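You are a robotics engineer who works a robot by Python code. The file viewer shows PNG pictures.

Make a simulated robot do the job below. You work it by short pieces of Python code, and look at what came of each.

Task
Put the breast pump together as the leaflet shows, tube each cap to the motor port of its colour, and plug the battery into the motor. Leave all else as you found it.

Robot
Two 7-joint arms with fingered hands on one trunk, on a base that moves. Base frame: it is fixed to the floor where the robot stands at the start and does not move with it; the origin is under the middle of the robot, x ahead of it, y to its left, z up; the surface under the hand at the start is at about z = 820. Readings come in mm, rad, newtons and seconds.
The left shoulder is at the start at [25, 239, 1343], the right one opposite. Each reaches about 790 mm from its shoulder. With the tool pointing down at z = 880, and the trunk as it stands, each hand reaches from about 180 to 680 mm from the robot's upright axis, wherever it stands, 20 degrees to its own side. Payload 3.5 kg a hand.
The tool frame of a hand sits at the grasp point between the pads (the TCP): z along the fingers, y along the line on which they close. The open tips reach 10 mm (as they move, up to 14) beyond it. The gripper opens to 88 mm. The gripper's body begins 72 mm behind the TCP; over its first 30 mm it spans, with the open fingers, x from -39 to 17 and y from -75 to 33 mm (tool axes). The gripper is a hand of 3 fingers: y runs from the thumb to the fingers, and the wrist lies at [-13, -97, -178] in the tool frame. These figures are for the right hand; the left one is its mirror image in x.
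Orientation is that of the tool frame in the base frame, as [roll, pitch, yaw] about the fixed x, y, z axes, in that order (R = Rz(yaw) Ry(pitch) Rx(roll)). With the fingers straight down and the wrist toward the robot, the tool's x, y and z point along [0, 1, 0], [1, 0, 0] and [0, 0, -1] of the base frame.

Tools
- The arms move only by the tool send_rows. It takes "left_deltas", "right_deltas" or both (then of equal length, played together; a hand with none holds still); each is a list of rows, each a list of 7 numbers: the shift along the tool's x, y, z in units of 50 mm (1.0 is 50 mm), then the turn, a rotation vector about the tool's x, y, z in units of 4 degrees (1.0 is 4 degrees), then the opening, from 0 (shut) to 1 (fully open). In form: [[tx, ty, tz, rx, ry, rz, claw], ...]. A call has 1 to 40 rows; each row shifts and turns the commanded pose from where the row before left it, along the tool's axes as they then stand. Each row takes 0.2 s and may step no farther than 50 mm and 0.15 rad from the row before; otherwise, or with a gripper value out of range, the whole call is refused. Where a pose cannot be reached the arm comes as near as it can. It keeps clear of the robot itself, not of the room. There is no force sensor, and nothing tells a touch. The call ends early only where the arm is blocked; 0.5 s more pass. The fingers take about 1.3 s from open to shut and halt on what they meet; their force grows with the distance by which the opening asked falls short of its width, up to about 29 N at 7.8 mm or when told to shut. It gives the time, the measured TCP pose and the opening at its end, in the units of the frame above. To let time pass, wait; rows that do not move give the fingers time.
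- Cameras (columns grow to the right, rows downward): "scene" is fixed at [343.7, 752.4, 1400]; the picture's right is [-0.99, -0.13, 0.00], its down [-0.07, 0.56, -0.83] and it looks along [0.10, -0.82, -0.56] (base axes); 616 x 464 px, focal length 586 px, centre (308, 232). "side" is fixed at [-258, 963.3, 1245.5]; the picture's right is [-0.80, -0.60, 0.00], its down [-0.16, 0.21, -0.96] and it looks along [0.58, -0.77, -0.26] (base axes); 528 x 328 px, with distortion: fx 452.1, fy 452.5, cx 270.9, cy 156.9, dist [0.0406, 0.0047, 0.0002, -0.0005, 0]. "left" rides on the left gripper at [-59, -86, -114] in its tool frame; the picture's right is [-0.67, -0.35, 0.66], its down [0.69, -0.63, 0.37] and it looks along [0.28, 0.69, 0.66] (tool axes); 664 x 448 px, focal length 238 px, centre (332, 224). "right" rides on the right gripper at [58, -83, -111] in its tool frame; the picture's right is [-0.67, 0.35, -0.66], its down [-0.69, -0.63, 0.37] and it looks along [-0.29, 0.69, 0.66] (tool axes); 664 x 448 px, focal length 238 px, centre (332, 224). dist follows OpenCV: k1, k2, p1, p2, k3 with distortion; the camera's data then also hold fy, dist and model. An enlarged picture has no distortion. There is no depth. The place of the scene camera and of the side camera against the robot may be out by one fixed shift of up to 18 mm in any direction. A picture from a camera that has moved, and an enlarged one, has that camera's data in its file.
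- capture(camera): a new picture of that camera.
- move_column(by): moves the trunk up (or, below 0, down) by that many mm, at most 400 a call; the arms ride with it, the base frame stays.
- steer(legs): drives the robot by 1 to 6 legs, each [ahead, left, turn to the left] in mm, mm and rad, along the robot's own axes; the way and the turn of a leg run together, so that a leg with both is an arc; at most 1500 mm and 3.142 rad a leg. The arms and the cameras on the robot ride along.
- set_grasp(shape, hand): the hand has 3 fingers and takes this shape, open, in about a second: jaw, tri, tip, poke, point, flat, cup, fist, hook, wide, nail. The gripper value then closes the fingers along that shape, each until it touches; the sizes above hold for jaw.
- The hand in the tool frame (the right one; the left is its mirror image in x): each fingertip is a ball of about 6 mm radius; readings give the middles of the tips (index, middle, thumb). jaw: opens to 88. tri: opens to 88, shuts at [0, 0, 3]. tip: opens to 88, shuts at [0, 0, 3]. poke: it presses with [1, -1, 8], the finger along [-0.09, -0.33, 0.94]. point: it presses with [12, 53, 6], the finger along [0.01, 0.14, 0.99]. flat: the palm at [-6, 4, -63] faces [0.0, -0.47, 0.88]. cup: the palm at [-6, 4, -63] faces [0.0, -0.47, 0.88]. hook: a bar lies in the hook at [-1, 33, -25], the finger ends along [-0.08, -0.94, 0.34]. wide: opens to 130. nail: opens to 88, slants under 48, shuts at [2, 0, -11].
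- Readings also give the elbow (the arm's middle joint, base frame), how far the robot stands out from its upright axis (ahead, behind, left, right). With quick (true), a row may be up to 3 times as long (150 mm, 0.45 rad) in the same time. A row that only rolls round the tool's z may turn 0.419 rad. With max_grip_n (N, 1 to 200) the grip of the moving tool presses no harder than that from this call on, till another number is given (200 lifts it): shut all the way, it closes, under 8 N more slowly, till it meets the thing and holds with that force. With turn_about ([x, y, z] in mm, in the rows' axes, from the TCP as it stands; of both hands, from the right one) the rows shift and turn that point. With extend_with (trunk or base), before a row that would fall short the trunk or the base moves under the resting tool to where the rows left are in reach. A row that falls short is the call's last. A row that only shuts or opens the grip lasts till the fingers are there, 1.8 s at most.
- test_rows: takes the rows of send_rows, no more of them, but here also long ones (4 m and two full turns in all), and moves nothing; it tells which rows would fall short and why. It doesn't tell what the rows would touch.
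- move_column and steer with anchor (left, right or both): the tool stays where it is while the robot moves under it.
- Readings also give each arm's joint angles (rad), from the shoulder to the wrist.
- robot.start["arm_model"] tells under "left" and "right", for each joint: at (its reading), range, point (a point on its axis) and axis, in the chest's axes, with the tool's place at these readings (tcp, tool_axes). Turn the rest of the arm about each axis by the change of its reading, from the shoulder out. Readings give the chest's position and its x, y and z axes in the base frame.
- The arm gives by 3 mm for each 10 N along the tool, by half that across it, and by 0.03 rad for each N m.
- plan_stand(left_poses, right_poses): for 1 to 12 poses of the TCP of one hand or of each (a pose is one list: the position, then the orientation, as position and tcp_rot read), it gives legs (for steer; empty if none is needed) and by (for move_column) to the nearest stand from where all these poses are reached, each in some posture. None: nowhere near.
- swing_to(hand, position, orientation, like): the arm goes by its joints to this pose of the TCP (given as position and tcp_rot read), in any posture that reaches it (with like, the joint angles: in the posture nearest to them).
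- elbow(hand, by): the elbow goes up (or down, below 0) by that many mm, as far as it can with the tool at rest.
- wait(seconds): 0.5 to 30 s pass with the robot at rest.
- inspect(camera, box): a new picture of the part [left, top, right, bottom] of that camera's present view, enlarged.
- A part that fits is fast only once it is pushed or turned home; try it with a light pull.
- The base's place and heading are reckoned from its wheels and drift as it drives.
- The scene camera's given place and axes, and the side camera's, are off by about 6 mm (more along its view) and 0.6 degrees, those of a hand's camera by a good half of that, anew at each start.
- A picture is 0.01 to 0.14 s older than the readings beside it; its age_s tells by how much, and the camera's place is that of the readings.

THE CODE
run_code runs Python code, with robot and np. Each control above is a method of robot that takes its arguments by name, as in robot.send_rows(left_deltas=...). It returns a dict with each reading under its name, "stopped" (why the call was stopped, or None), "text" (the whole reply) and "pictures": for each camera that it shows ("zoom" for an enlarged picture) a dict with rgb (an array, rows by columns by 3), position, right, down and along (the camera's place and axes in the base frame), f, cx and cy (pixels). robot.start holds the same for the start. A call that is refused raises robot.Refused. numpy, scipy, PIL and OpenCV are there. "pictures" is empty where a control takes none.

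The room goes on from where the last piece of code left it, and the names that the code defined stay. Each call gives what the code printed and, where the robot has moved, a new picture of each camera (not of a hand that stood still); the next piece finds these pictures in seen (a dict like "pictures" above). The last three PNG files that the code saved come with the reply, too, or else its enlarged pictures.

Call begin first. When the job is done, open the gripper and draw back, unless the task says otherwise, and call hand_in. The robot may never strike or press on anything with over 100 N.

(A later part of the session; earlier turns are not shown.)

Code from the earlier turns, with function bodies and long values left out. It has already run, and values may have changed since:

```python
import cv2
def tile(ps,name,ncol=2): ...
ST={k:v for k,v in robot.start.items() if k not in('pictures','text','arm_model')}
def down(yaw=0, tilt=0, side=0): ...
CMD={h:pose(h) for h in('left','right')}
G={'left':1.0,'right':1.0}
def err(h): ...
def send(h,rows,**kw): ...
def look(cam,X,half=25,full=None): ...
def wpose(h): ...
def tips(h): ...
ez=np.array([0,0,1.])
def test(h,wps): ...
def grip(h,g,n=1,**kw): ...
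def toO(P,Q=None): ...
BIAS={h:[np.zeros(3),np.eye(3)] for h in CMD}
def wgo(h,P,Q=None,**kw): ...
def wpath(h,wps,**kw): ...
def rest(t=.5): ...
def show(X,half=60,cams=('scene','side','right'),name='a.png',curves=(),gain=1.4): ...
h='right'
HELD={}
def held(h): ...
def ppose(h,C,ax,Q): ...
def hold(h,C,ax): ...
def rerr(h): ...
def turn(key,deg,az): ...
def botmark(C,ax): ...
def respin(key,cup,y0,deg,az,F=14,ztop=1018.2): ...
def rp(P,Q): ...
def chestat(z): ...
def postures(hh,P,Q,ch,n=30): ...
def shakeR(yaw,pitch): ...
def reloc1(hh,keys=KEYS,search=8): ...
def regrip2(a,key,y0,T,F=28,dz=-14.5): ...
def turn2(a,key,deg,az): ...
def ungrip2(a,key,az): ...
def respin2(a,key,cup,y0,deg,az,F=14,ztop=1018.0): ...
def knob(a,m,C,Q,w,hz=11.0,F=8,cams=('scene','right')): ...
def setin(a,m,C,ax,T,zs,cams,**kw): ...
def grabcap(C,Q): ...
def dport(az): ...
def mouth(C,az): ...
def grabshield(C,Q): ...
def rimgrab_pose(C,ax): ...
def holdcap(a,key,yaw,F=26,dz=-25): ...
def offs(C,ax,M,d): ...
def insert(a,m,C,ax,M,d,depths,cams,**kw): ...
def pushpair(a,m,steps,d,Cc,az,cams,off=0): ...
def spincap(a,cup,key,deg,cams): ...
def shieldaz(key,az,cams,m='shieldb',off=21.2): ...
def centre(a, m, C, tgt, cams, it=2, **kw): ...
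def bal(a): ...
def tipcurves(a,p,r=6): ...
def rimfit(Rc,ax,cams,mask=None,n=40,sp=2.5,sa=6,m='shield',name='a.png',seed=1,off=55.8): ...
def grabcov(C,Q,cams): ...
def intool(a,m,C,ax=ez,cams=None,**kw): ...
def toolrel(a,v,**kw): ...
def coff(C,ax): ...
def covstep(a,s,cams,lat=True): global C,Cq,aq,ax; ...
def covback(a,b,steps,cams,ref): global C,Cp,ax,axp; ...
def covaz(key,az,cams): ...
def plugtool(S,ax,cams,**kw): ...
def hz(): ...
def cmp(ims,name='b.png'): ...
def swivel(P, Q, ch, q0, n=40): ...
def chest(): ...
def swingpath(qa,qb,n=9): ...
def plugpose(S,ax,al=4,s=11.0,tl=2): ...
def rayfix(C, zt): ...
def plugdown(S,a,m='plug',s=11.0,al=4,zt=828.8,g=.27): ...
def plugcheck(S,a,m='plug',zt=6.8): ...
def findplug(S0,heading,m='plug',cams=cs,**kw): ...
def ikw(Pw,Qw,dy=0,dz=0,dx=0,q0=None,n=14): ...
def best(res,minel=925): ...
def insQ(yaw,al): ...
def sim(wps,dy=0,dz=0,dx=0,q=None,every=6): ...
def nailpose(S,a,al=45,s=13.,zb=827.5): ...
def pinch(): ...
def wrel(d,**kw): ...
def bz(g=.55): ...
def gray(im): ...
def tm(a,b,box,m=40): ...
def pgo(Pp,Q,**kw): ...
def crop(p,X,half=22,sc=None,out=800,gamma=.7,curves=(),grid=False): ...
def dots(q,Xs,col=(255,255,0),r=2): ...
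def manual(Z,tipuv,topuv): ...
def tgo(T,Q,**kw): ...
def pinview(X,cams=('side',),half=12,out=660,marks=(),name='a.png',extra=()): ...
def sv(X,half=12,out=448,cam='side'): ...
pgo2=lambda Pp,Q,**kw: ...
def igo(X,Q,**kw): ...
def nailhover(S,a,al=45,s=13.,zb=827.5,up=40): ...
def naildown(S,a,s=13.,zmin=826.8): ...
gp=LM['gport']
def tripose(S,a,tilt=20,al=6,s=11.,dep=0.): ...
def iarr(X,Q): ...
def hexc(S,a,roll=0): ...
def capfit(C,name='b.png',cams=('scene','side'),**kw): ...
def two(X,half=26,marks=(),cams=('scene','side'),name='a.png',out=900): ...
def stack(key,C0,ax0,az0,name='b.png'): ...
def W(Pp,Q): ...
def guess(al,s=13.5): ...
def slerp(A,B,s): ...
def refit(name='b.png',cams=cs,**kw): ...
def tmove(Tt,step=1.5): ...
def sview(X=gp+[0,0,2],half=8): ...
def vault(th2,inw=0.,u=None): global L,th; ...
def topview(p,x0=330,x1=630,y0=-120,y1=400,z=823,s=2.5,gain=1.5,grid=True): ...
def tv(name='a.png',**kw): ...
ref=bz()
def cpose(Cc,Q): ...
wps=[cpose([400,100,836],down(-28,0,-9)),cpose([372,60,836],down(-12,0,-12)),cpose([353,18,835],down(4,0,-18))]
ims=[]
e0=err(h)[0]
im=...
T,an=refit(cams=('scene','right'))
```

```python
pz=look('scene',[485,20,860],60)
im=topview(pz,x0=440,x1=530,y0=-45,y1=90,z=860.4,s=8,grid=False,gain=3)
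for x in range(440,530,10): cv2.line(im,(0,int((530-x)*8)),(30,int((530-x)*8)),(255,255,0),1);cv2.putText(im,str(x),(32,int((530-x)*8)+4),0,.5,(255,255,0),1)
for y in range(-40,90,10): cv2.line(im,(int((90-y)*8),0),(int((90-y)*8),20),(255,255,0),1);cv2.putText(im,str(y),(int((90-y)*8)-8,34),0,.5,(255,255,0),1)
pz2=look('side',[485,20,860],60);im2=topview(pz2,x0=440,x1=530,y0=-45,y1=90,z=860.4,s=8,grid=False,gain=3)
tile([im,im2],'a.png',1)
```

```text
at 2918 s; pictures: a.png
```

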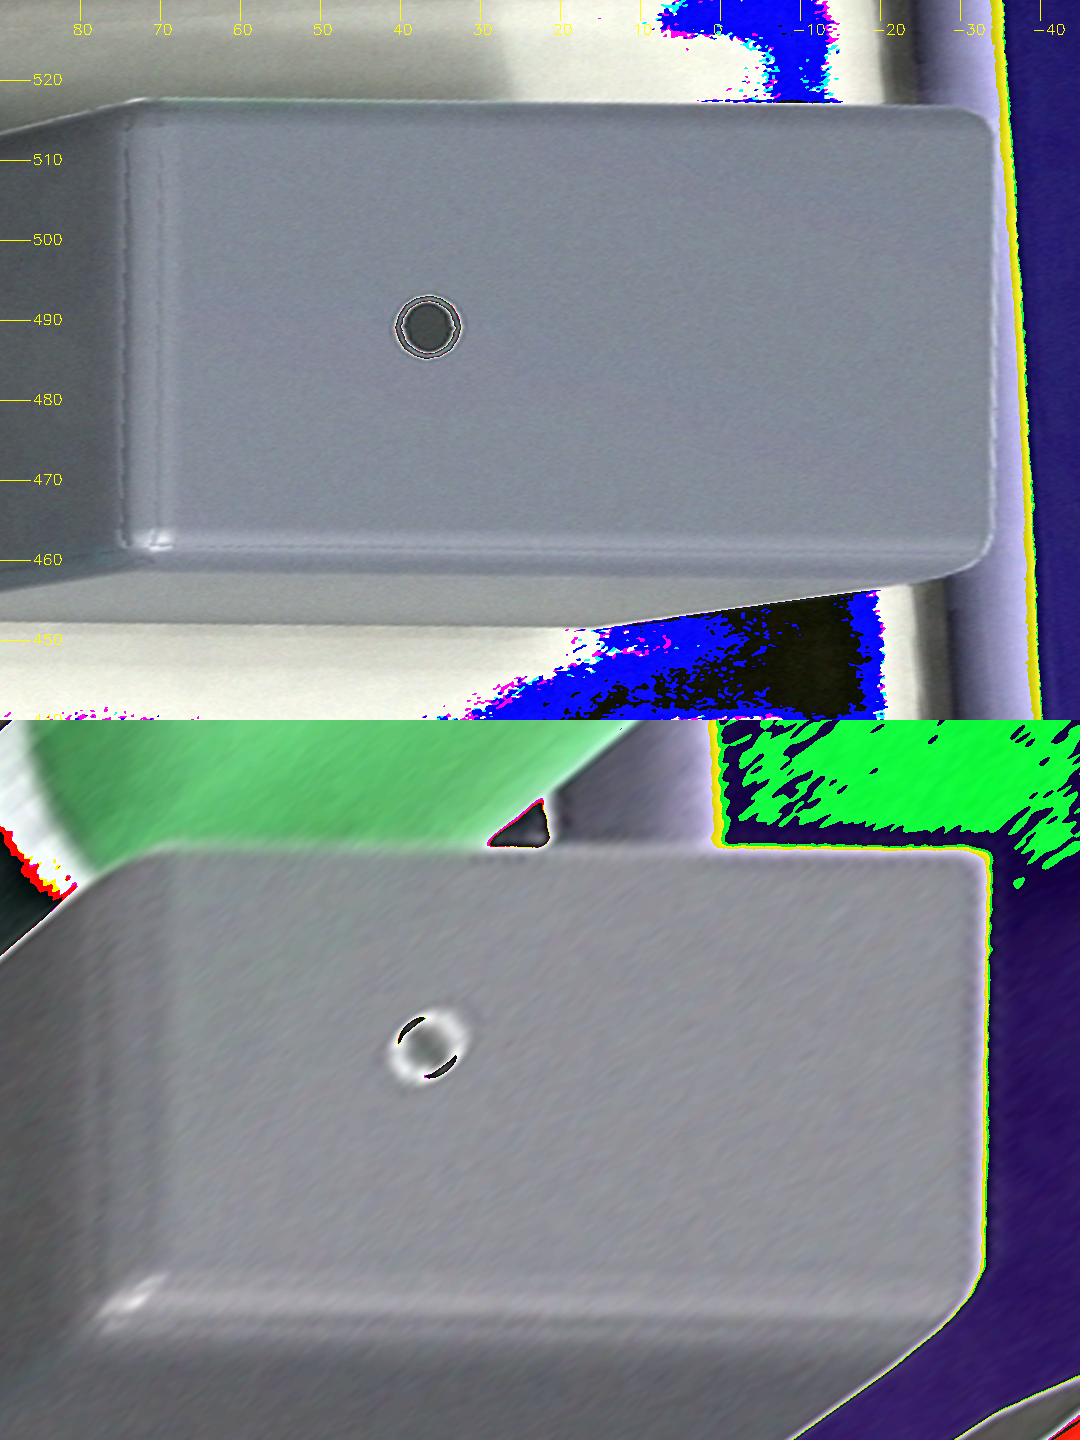

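```python
grip(h,0,1,max_grip_n=4);ref=bz();BT=(140,70,290,200)
wrel([2,0,9],step=3)
print(ST['right_width'],tm(ref,bz(),BT))
Qb=down(0,25,-18)
wps=[cpose([390,25,850],down(2,10,-18)),cpose([425,35,872],Qb),cpose([460.5,40,873],Qb)]
sim(wps);print(test(h,[toO(*w) for w in wps]))
wpath(h,wps,step=12,astep=3,quiet=True);rest()
im=bz();print(ST['right_width'],tm(ref,im,BT))
T,an=refit();print('centre in tool',HELD[h][0]-22.8*HELD[h][1],np.degrees(np.arcsin(HELD[h][1])), T-22.8*an)
```

```text
right width 9.1 [[6.7, 11.1, 3.0], [-7.5, 10.2, 2.9], [0.1, -10.4, 1.8]]
10.4 [ 0.08 -5.95  0.97]
  P [388.0, 27.0, 855.0] q [0.27, 0.91, -0.88, 2.09, 0.31, -1.59, 1.58] el [107.0, -171.0, 1063.0] minmargin 0.40 minel 1063
  P [421.0, 37.0, 877.0] q [0.26, 0.84, -0.9, 2.03, -0.0, -1.56, 1.72] el [107.0, -156.0, 1048.0] minmargin 0.43 minel 1048
  P [457.0, 42.0, 878.0] q [0.35, 0.81, -0.9, 1.93, 0.04, -1.51, 1.68] el [133.0, -145.0, 1048.0] minmargin 0.51 minel 1048
every row is in reach
8.2 [-18.07  -3.75   0.94]
plug score 64/129 C [461.5   29.26 869.83] ax [  2.13 -87.82   0.43]
tip [461.94  17.47 869.92] tilt from vertical 90.4 tool (array([-20.06,   1.48,  16.78]), array([-0.95,  0.03,  0.31]))
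centre in tool [1.58 0.74 9.64] [-71.65   1.86  18.25] [461.09  40.25 869.75]
at 2924 s; pictures: scene, right, side, b.png
```

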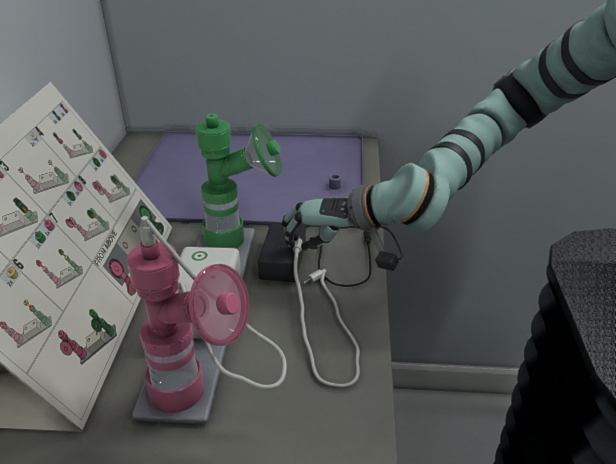

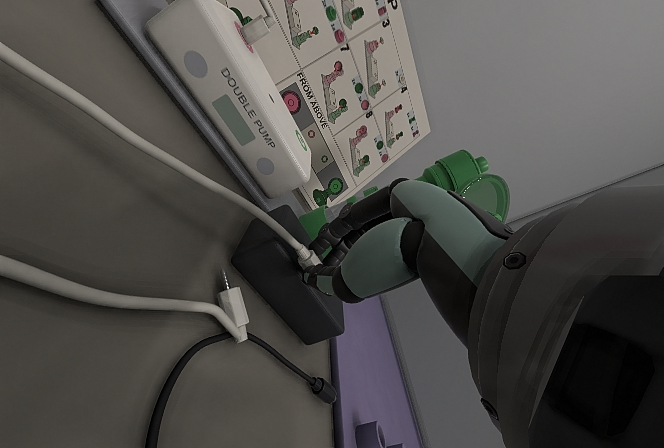

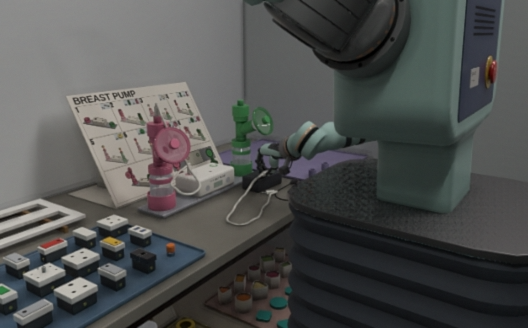

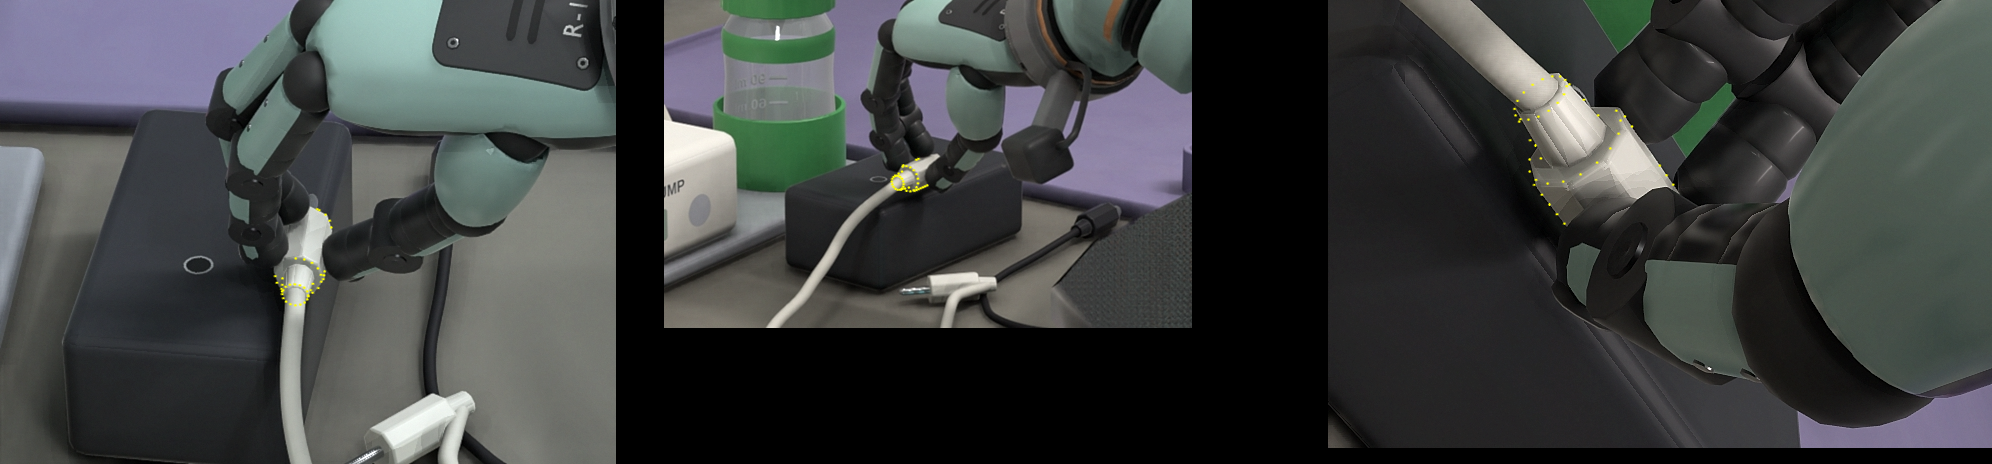

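```python
wrel([0.7,0,-3.6],step=2)
i0=bz()
Q=wpose(h)[1]
z=lambda g,dz=0,dx=0:[dx/50,0,dz/50,0,0,0,g]
send(h,[z(.06),z(.11,.5),z(.145,1.5),z(.155,2),z(.155,2),z(.155,1.2),z(.155)],max_grip_n=5)
P,Qc=CMD[h];CMD[h]=(P+Qc@[0,0,7.2],Qc);G[h]=.155
i1=bz();print(ST['right_width'],err(h)[0]-BIAS[h][0])
send(h,[z(.09),z(0),z(0)],max_grip_n=6);G[h]=0;rest()
i2=bz();print(ST['right_width'],ST['right_fingertips'],err(h)[0]-BIAS[h][0])
tile([i0,i1,i2],'a.png',3)
Z=two(wpose(h)[0],26,name='c.png')
```

```text
12.0 [ 0.01 -0.64  0.86]
11.2 [[7.6, 9.6, 2.7], [-8.5, 10.9, 3.4], [0.4, -10.3, 1.8]] [ 0.11 -0.74  0.76]
at 2929 s; pictures: scene, right, side, a.png, c.png
```

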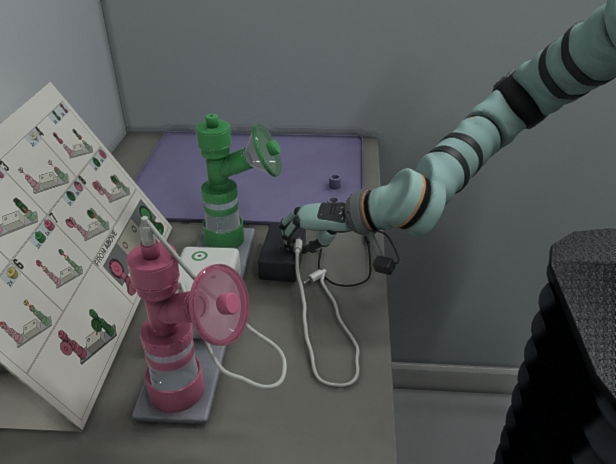

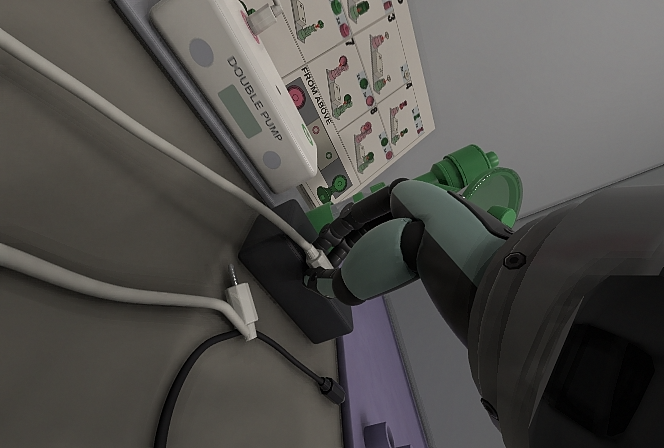

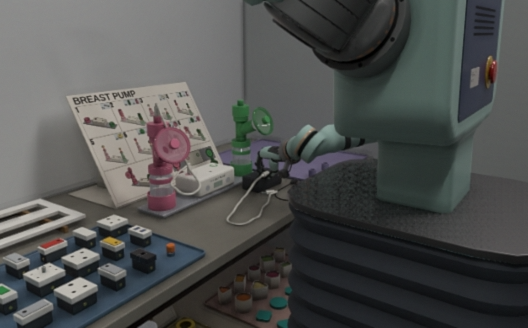

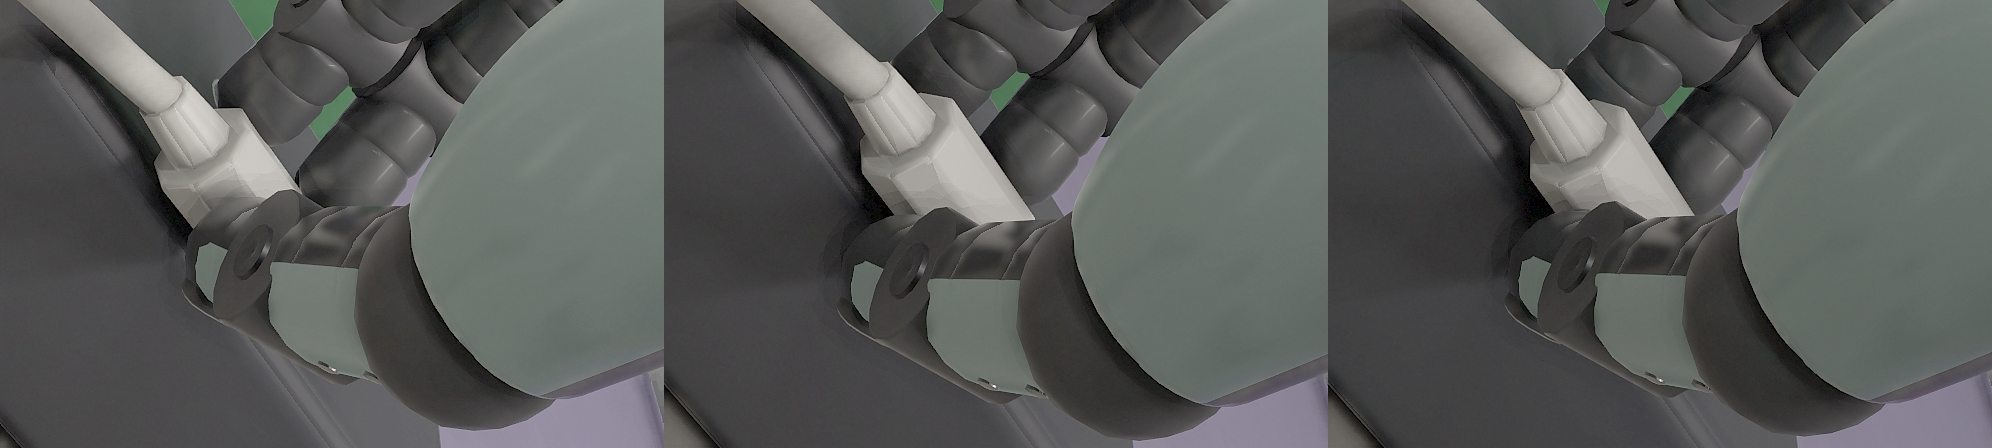

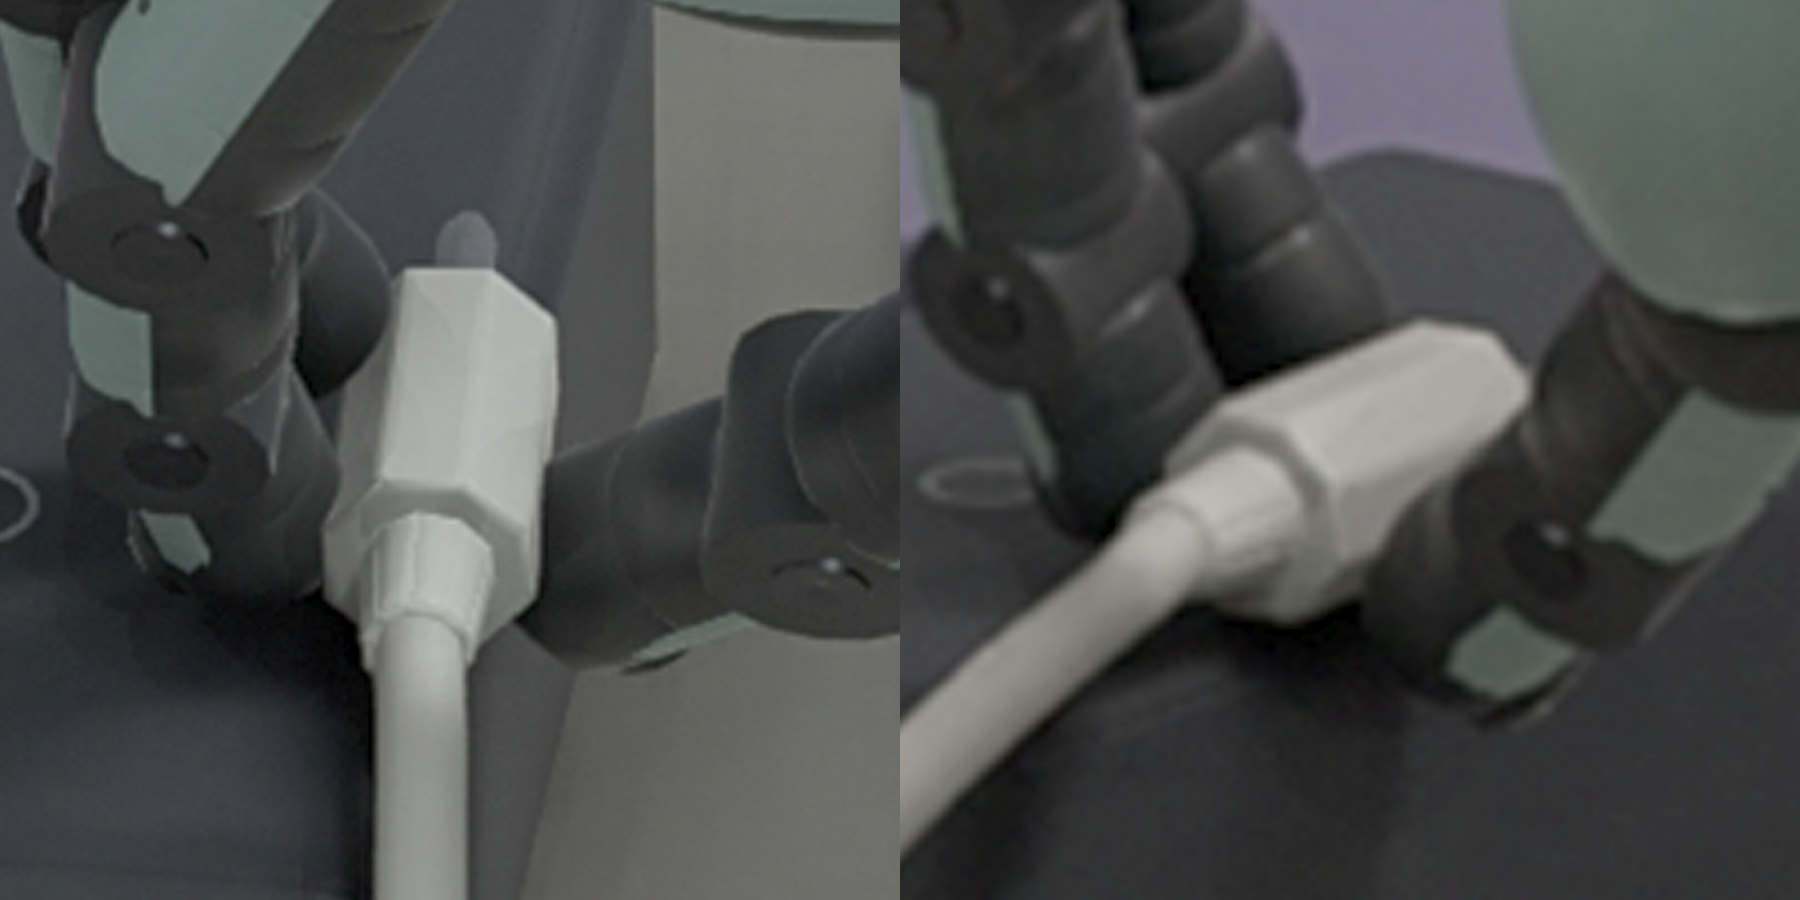

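```python
T,an=held(h);hold(h,np.array([462.,17.5,866]),np.array([0.02,-1,0]))
def grasprep():
    c=HELD[h][0]-22.8*HELD[h][1];a_=HELD[h][1];f=np.array(ST['right_fingertips'])-c;n=np.cross(a_,[0,1,0]);n*=np.sign(n[2])
    print('centre in tool',c,'alpha',np.degrees(np.arcsin(a_[1:])),'tips from shoulder',11-f@a_,'tips beyond axis',f@n)
T,an=refit();grasprep();print(T-22.8*an)
```

```text
plug score 72/143 C [462.08  27.14 866.97] ax [  4.27 -85.69  -0.54]
tip [462.96  15.37 866.86] tilt from vertical 89.5 tool (array([-21.54,   1.39,   9.53]), array([-0.94,  0.06,  0.34]))
centre in tool [-0.16  0.05  1.73] alpha [ 3.39 20.02] tips from shoulder [17.38  1.97 12.11] tips beyond axis [ 3.57 -1.29  0.26]
[461.26  38.11 867.07]
at 2929 s; pictures: b.png
```

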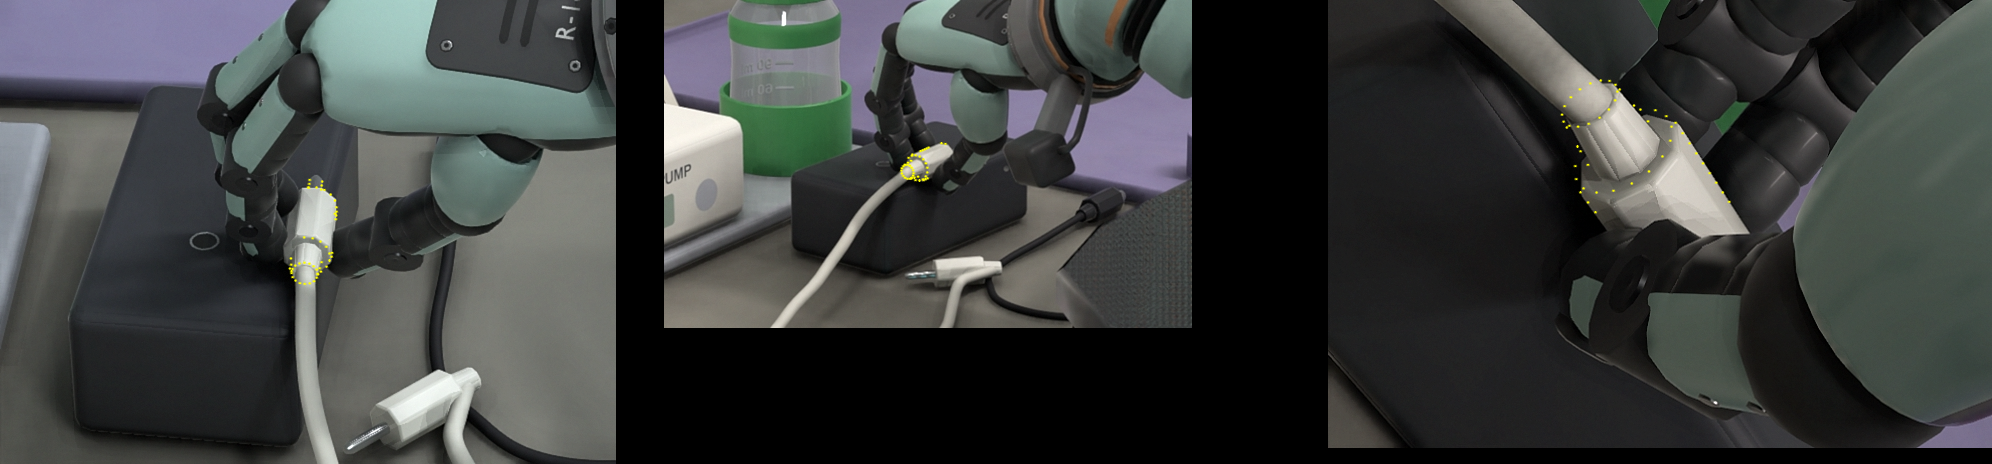

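```python
ref=bz()
wrel([-2,0,12],step=4);im=bz();print(ST['right_width'],tm(ref,im,BT))
for k in range(3):
    wrel([0,8,4],step=4);wrel([0,-4,0],step=4);im=bz();print(ST['clock'],ST['right_width'],ST['right_fingertips'],tm(ref,im,BT))
tile([ref,im],'a.png',2)
Q0=wpose(h)[1]
for yaw in (20,30):
    Q1=insQ(yaw,20);print(yaw)
    wps=[cpose([470,85,900],down(-10,10,-5)),cpose([505,100,915],slerp(down(-10,10,-5),Q1,.4)),cpose([540,102,922],slerp(down(-10,10,-5),Q1,.75)),cpose([575,100,922],Q1)]
    sim(wps+[cpose([597.6,98.1,893],Q1)]);print(test(h,[toO(*w) for w in wps+[cpose([597.6,98.1,893],Q1)]]))
```

```text
9.4 [-2.15  6.26  0.95]
2933.0 9.4 [[6.5, 9.6, 3.8], [-8.5, 10.9, 3.4], [-0.7, -9.7, 2.1]] [-2.17  5.04  0.92]
2935.4 8.3 [[6.5, 9.6, 3.8], [-8.5, 10.9, 3.4], [-0.1, -10.4, 2.2]] [-4.04 -1.7   0.91]
2937.9 10.3 [[6.5, 9.6, 3.8], [-8.5, 10.9, 3.4], [-0.1, -10.4, 2.2]] [ 0.34 -0.19  0.91]
20
  P [470.0, 85.0, 902.0] q [0.44, 0.69, -0.71, 1.93, 0.53, -1.71, 1.63] el [165.0, -111.0, 1039.0] minmargin 0.54 minel 1039
  P [504.0, 100.0, 917.0] q [0.33, 0.58, -0.59, 1.89, 0.18, -1.43, 2.03] el [135.0, -92.0, 1011.0] minmargin 0.58 minel 1011
  P [539.0, 102.0, 923.0] q [0.27, 0.41, -0.5, 1.74, -0.21, -1.21, 2.47] el [118.0, -49.0, 984.0] minmargin 0.53 minel 984
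  P [574.0, 100.0, 923.0] q [0.3, 0.25, -0.41, 1.53, -0.53, -1.07, 2.88] el [127.0, -4.0, 975.0] minmargin 0.12 minel 975
  P [596.0, 98.0, 894.0] q [0.38, 0.24, -0.43, 1.33, -0.62, -0.98, 2.99] el [148.0, 3.0, 982.0] minmargin 0.01 minel 977
every row is in reach
30
  P [470.0, 85.0, 902.0] q [0.44, 0.69, -0.71, 1.93, 0.53, -1.71, 1.63] el [165.0, -111.0, 1039.0] minmargin 0.54 minel 1039
  P [504.0, 100.0, 917.0] q [0.33, 0.62, -0.58, 1.9, 0.25, -1.36, 1.96] el [136.0, -103.0, 1018.0] minmargin 0.58 minel 1018
  P [539.0, 101.0, 923.0] q [0.25, 0.47, -0.47, 1.76, -0.11, -1.05, 2.32] el [114.0, -68.0, 990.0] minmargin 0.63 minel 990
  P [574.0, 99.0, 923.0] q [0.26, 0.29, -0.35, 1.56, -0.46, -0.82, 2.65] el [116.0, -21.0, 975.0] minmargin 0.35 minel 975
  P [596.0, 97.0, 894.0] q [0.33, 0.27, -0.35, 1.36, -0.6, -0.71, 2.75] el [135.0, -10.0, 979.0] minmargin 0.25 minel 976
every row is in reach
at 2938 s; pictures: scene, right, side, a.png
```

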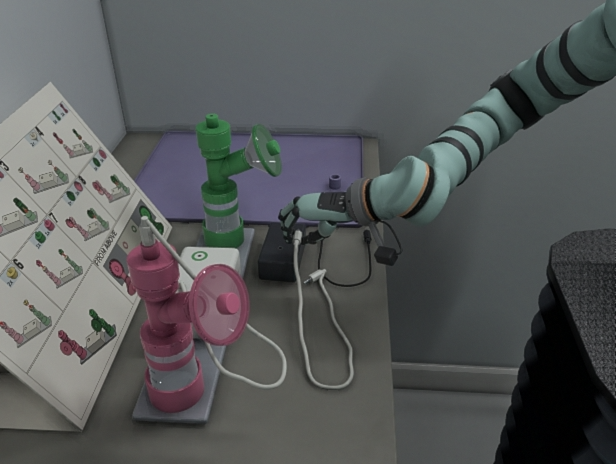

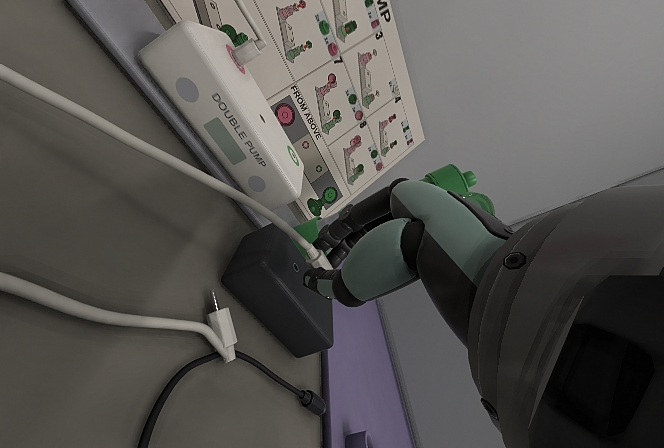

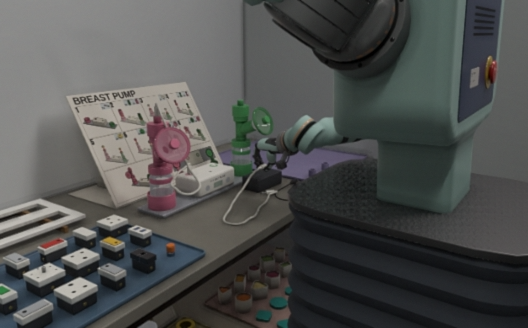

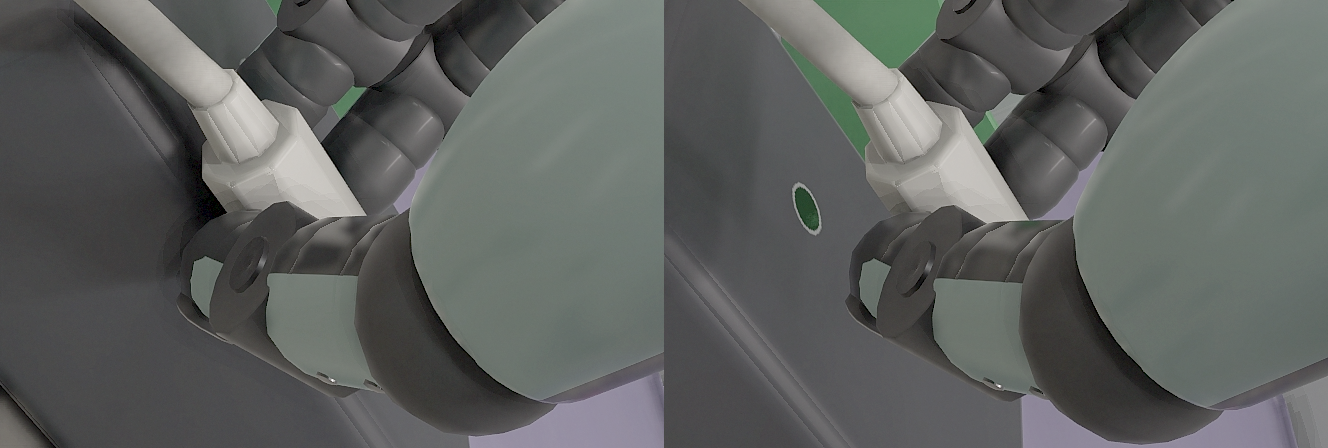

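```python
Q1=insQ(28,20);Qa=down(-10,10,-5);ims=[]
for Cc,Q in (([470,85,895],Qa),([505,98,912],slerp(Qa,Q1,.45)),([545,100,918],slerp(Qa,Q1,.8)),([575,98,918],Q1)):
    wgo(h,*cpose(Cc,Q),step=12,astep=4,quiet=True);im=bz();ims.append(im);r_=tm(ref,im,BT);print(ST['clock'],ST['right_width'],r_,ST['right_joint angles'])
    if ST['right_width']<6 or r_[0]<-16: print('stop');break
tile(ims[-3:],'a.png',3)
```

```text
2939.5 10.4 [-0.15  3.01  0.93] [0.44, 0.688, -0.712, 1.929, 0.527, -1.696, 1.632]
2942.2 10.4 [40.   35.07  0.12] [0.293, 0.6, -0.564, 1.901, 0.178, -1.326, 2.021]
2944.4 9.7 [39.28 15.6   0.16] [0.243, 0.431, -0.457, 1.737, -0.195, -1.037, 2.41]
2946.2 10.4 [ 37.16 -40.     0.14] [0.251, 0.26, -0.333, 1.562, -0.492, -0.834, 2.663]
at 2946 s; pictures: scene, right, side, a.png
```

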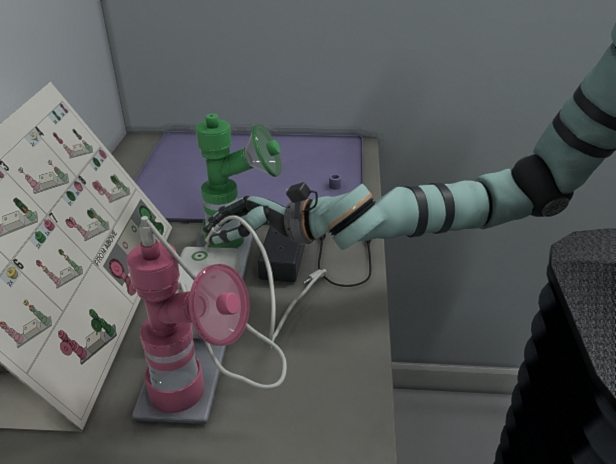

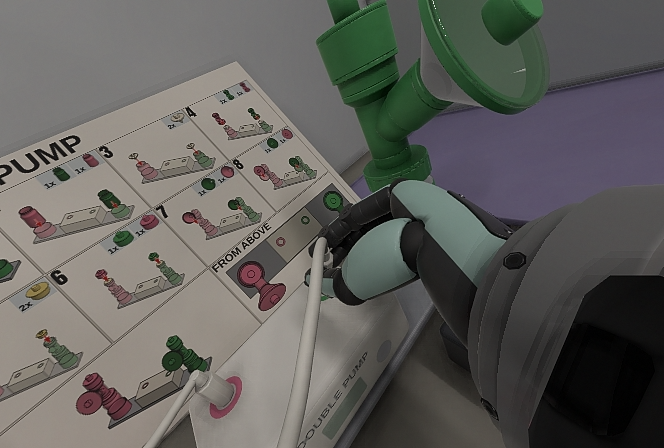

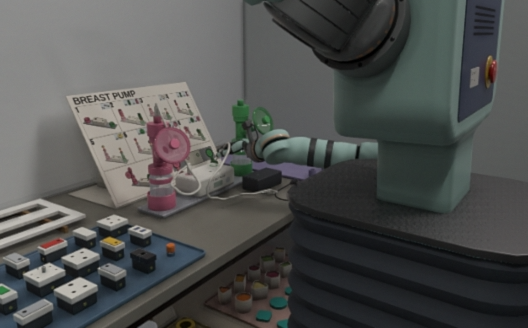

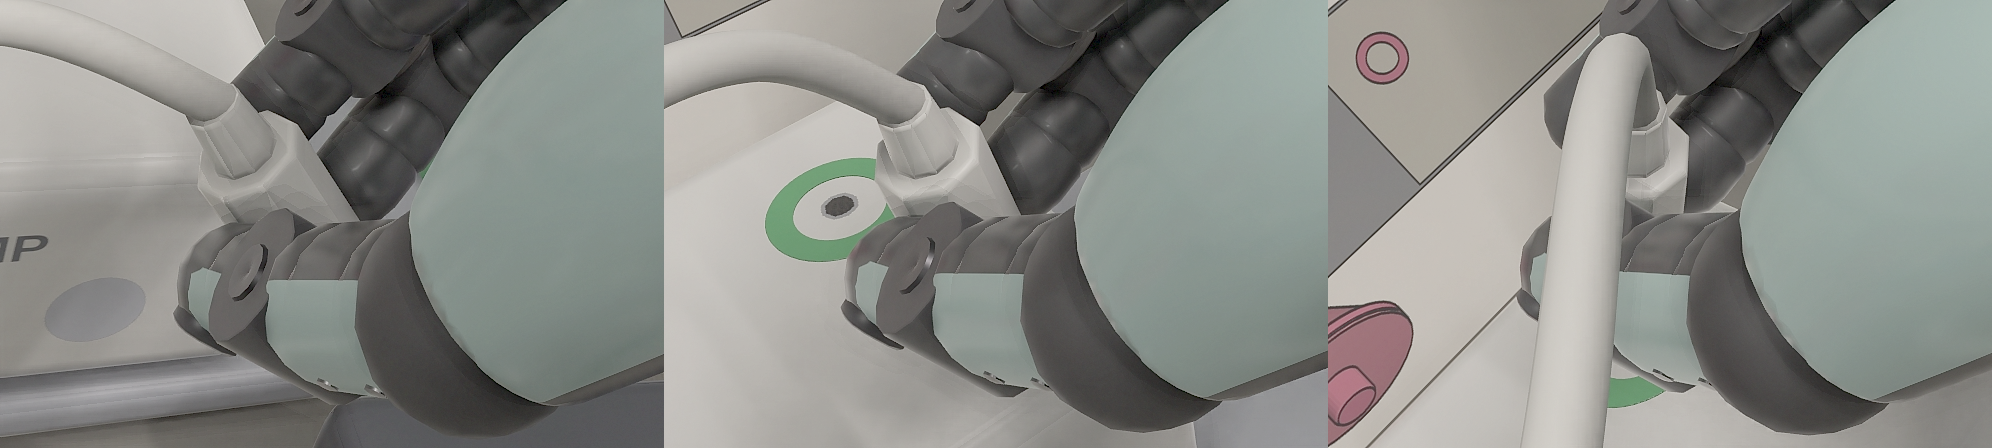

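```python
im=bz();p,R=wpose(h);print(ST['right_width'],ST['right_fingertips'])
Z=two(p,30,out=660);tile([Z[0],Z[1],im],'a.png',3)
```

```text
10.4 [[6.9, 9.2, 2.4], [-7.8, 12.1, 3.2], [-0.5, -9.2, 2.2]]
at 2949 s; pictures: a.png
```

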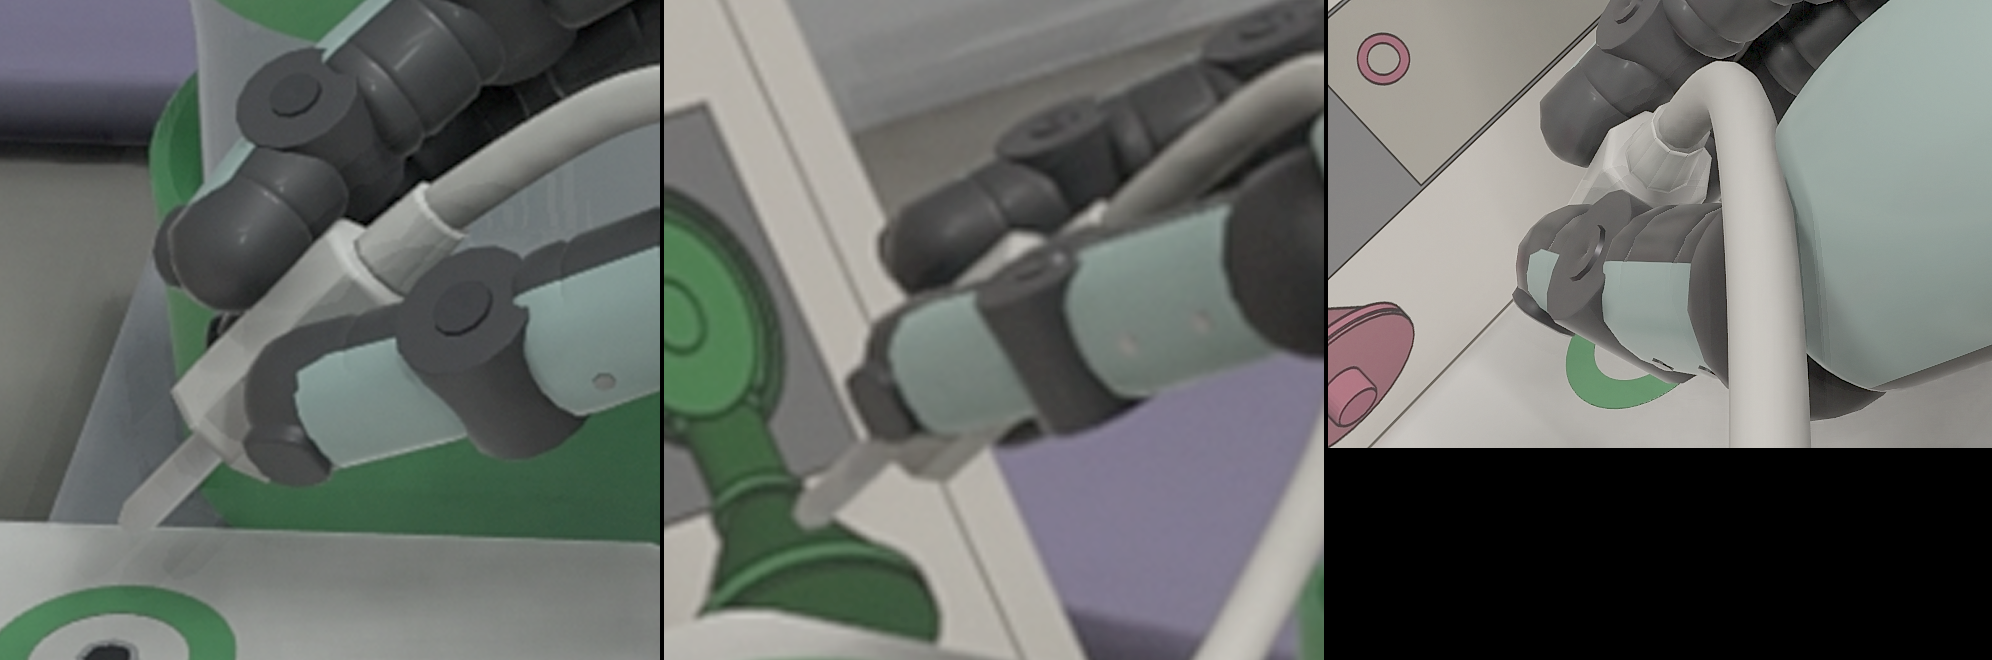

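```python
grip(h,0,1,max_grip_n=10)
p,R=wpose(h)
Z=two(p,30,out=660)
T,an=manual(Z,[(138,512),(815-664,508)],[(443,212),(1122-664,222)])
hold(h,T,an);T,an=refit(cams=('scene','side'));grasprep()
```

```text
right width 6.6 [[7.3, 6.9, 2.4], [-7.1, 12.3, 3.9], [0.0, -8.3, 1.8]]
tip [591.68 101.27 901.17] [0.08 0.08] top [562.61  90.96 930.41] [0.43 0.43] len 42.50101530989478 tilt [43.15 14.03] | tool tip [-11.5    5.23  24.07] ax [-0.4   0.11  0.91]
plug score 51/87 C [582.87  99.11 909.96] ax [ 44.53  17.5  -40.27]
tip [591.15 102.66 902.33] tilt from vertical 49.7 tool (array([-10.34,   3.75,  23.85]), array([-0.35,  0.07,  0.93]))
centre in tool [-2.4   2.15  2.54] alpha [ 4.02 69.18] tips from shoulder [14.18  7.38 13.26] tips beyond axis [ 9.02 -3.92  1.98]
at 2949 s; pictures: scene, right, side, a.png, b.png
```

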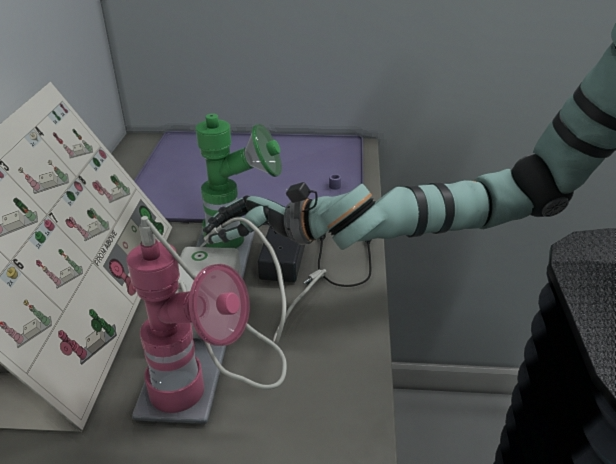

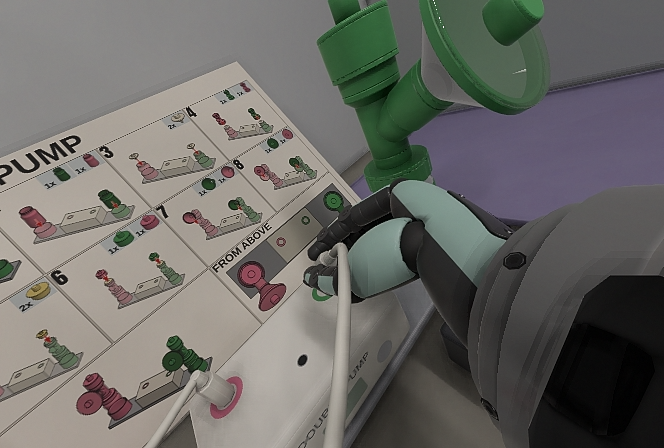

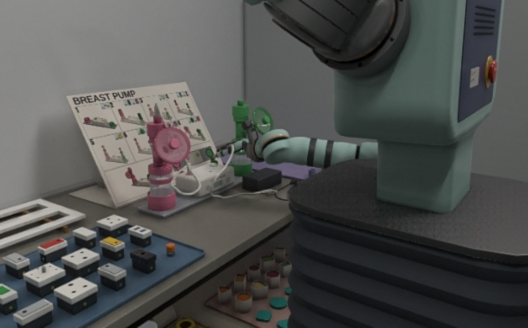

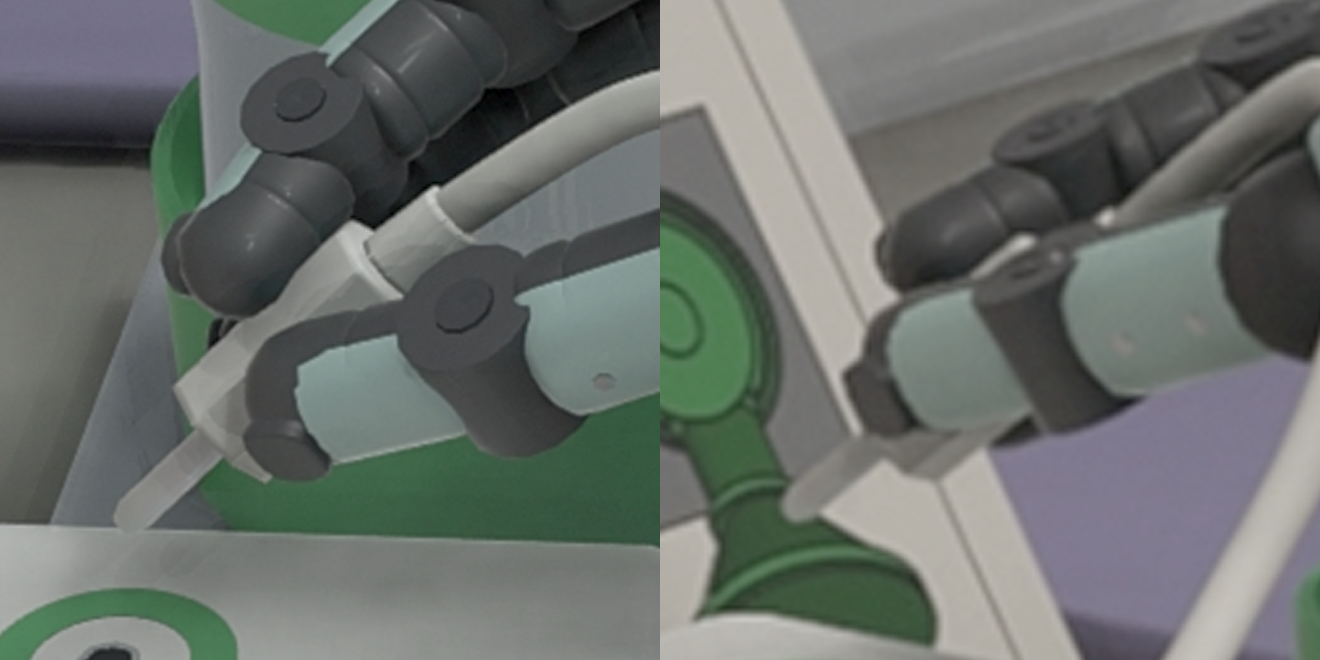

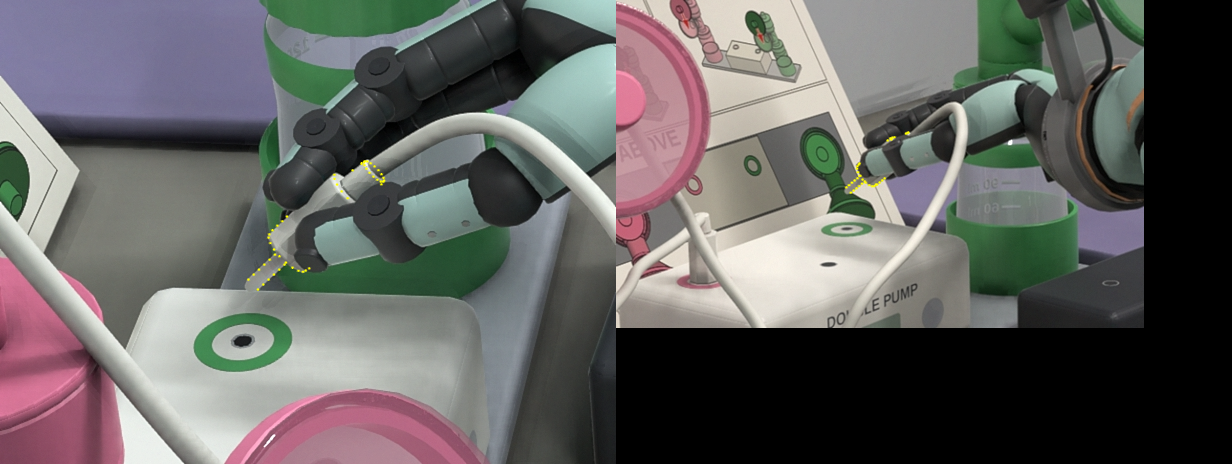

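```python
grip(h,0,1,max_grip_n=8)
Q0=wpose(h)[1];P2,Q2=ppose(h,gp+[0,0,16],-ez,insQ(25,69))
Qm=slerp(Q0,Q2,.5);Pm=gp+[-2,0,18]-Qm@HELD[h][0]
sim([(Pm,Qm),(P2,Q2),(P2-[0,0,28],Q2)]);print(test(h,[toO(Pm,Qm),toO(P2,Q2),toO(P2-[0,0,28],Q2)]))
ref=bz();wgo(h,Pm,Qm,step=8,astep=3,quiet=True);i1=bz();print(ST['right_width'])
wgo(h,P2,Q2,step=8,astep=3,quiet=True);rest();i2=bz();print(ST['right_width'],ST['right_fingertips'])
tile([ref,i1,i2],'c.png',3)
T,an=held(h);Z=two(T-15*an,30,marks=[T,T-42*an,gp])
```

```text
right width 6.7 [[7.1, 5.4, 2.8], [-7.1, 12.3, 3.9], [-0.8, -8.6, 2.2]]
  P [586.0, 96.0, 924.0] q [0.43, 0.24, -0.27, 1.56, 0.07, -1.37, 2.28] el [165.0, 3.0, 992.0] minmargin 0.41 minel 975
  P [598.0, 100.0, 923.0] q [0.7, 0.12, -0.15, 1.28, 0.27, -1.82, 2.14] el [231.0, 52.0, 1034.0] minmargin 0.52 minel 996
  P [598.0, 100.0, 895.0] q [0.69, 0.13, -0.19, 1.21, 0.24, -1.72, 2.15] el [228.0, 48.0, 1031.0] minmargin 0.53 minel 1031
every row is in reach
7.2
7.1 [[7.1, 6.5, 1.5], [-7.7, 12.1, 4.4], [1.5, -7.7, 2.1]]
at 2956 s; pictures: scene, right, side, c.png, a.png
```

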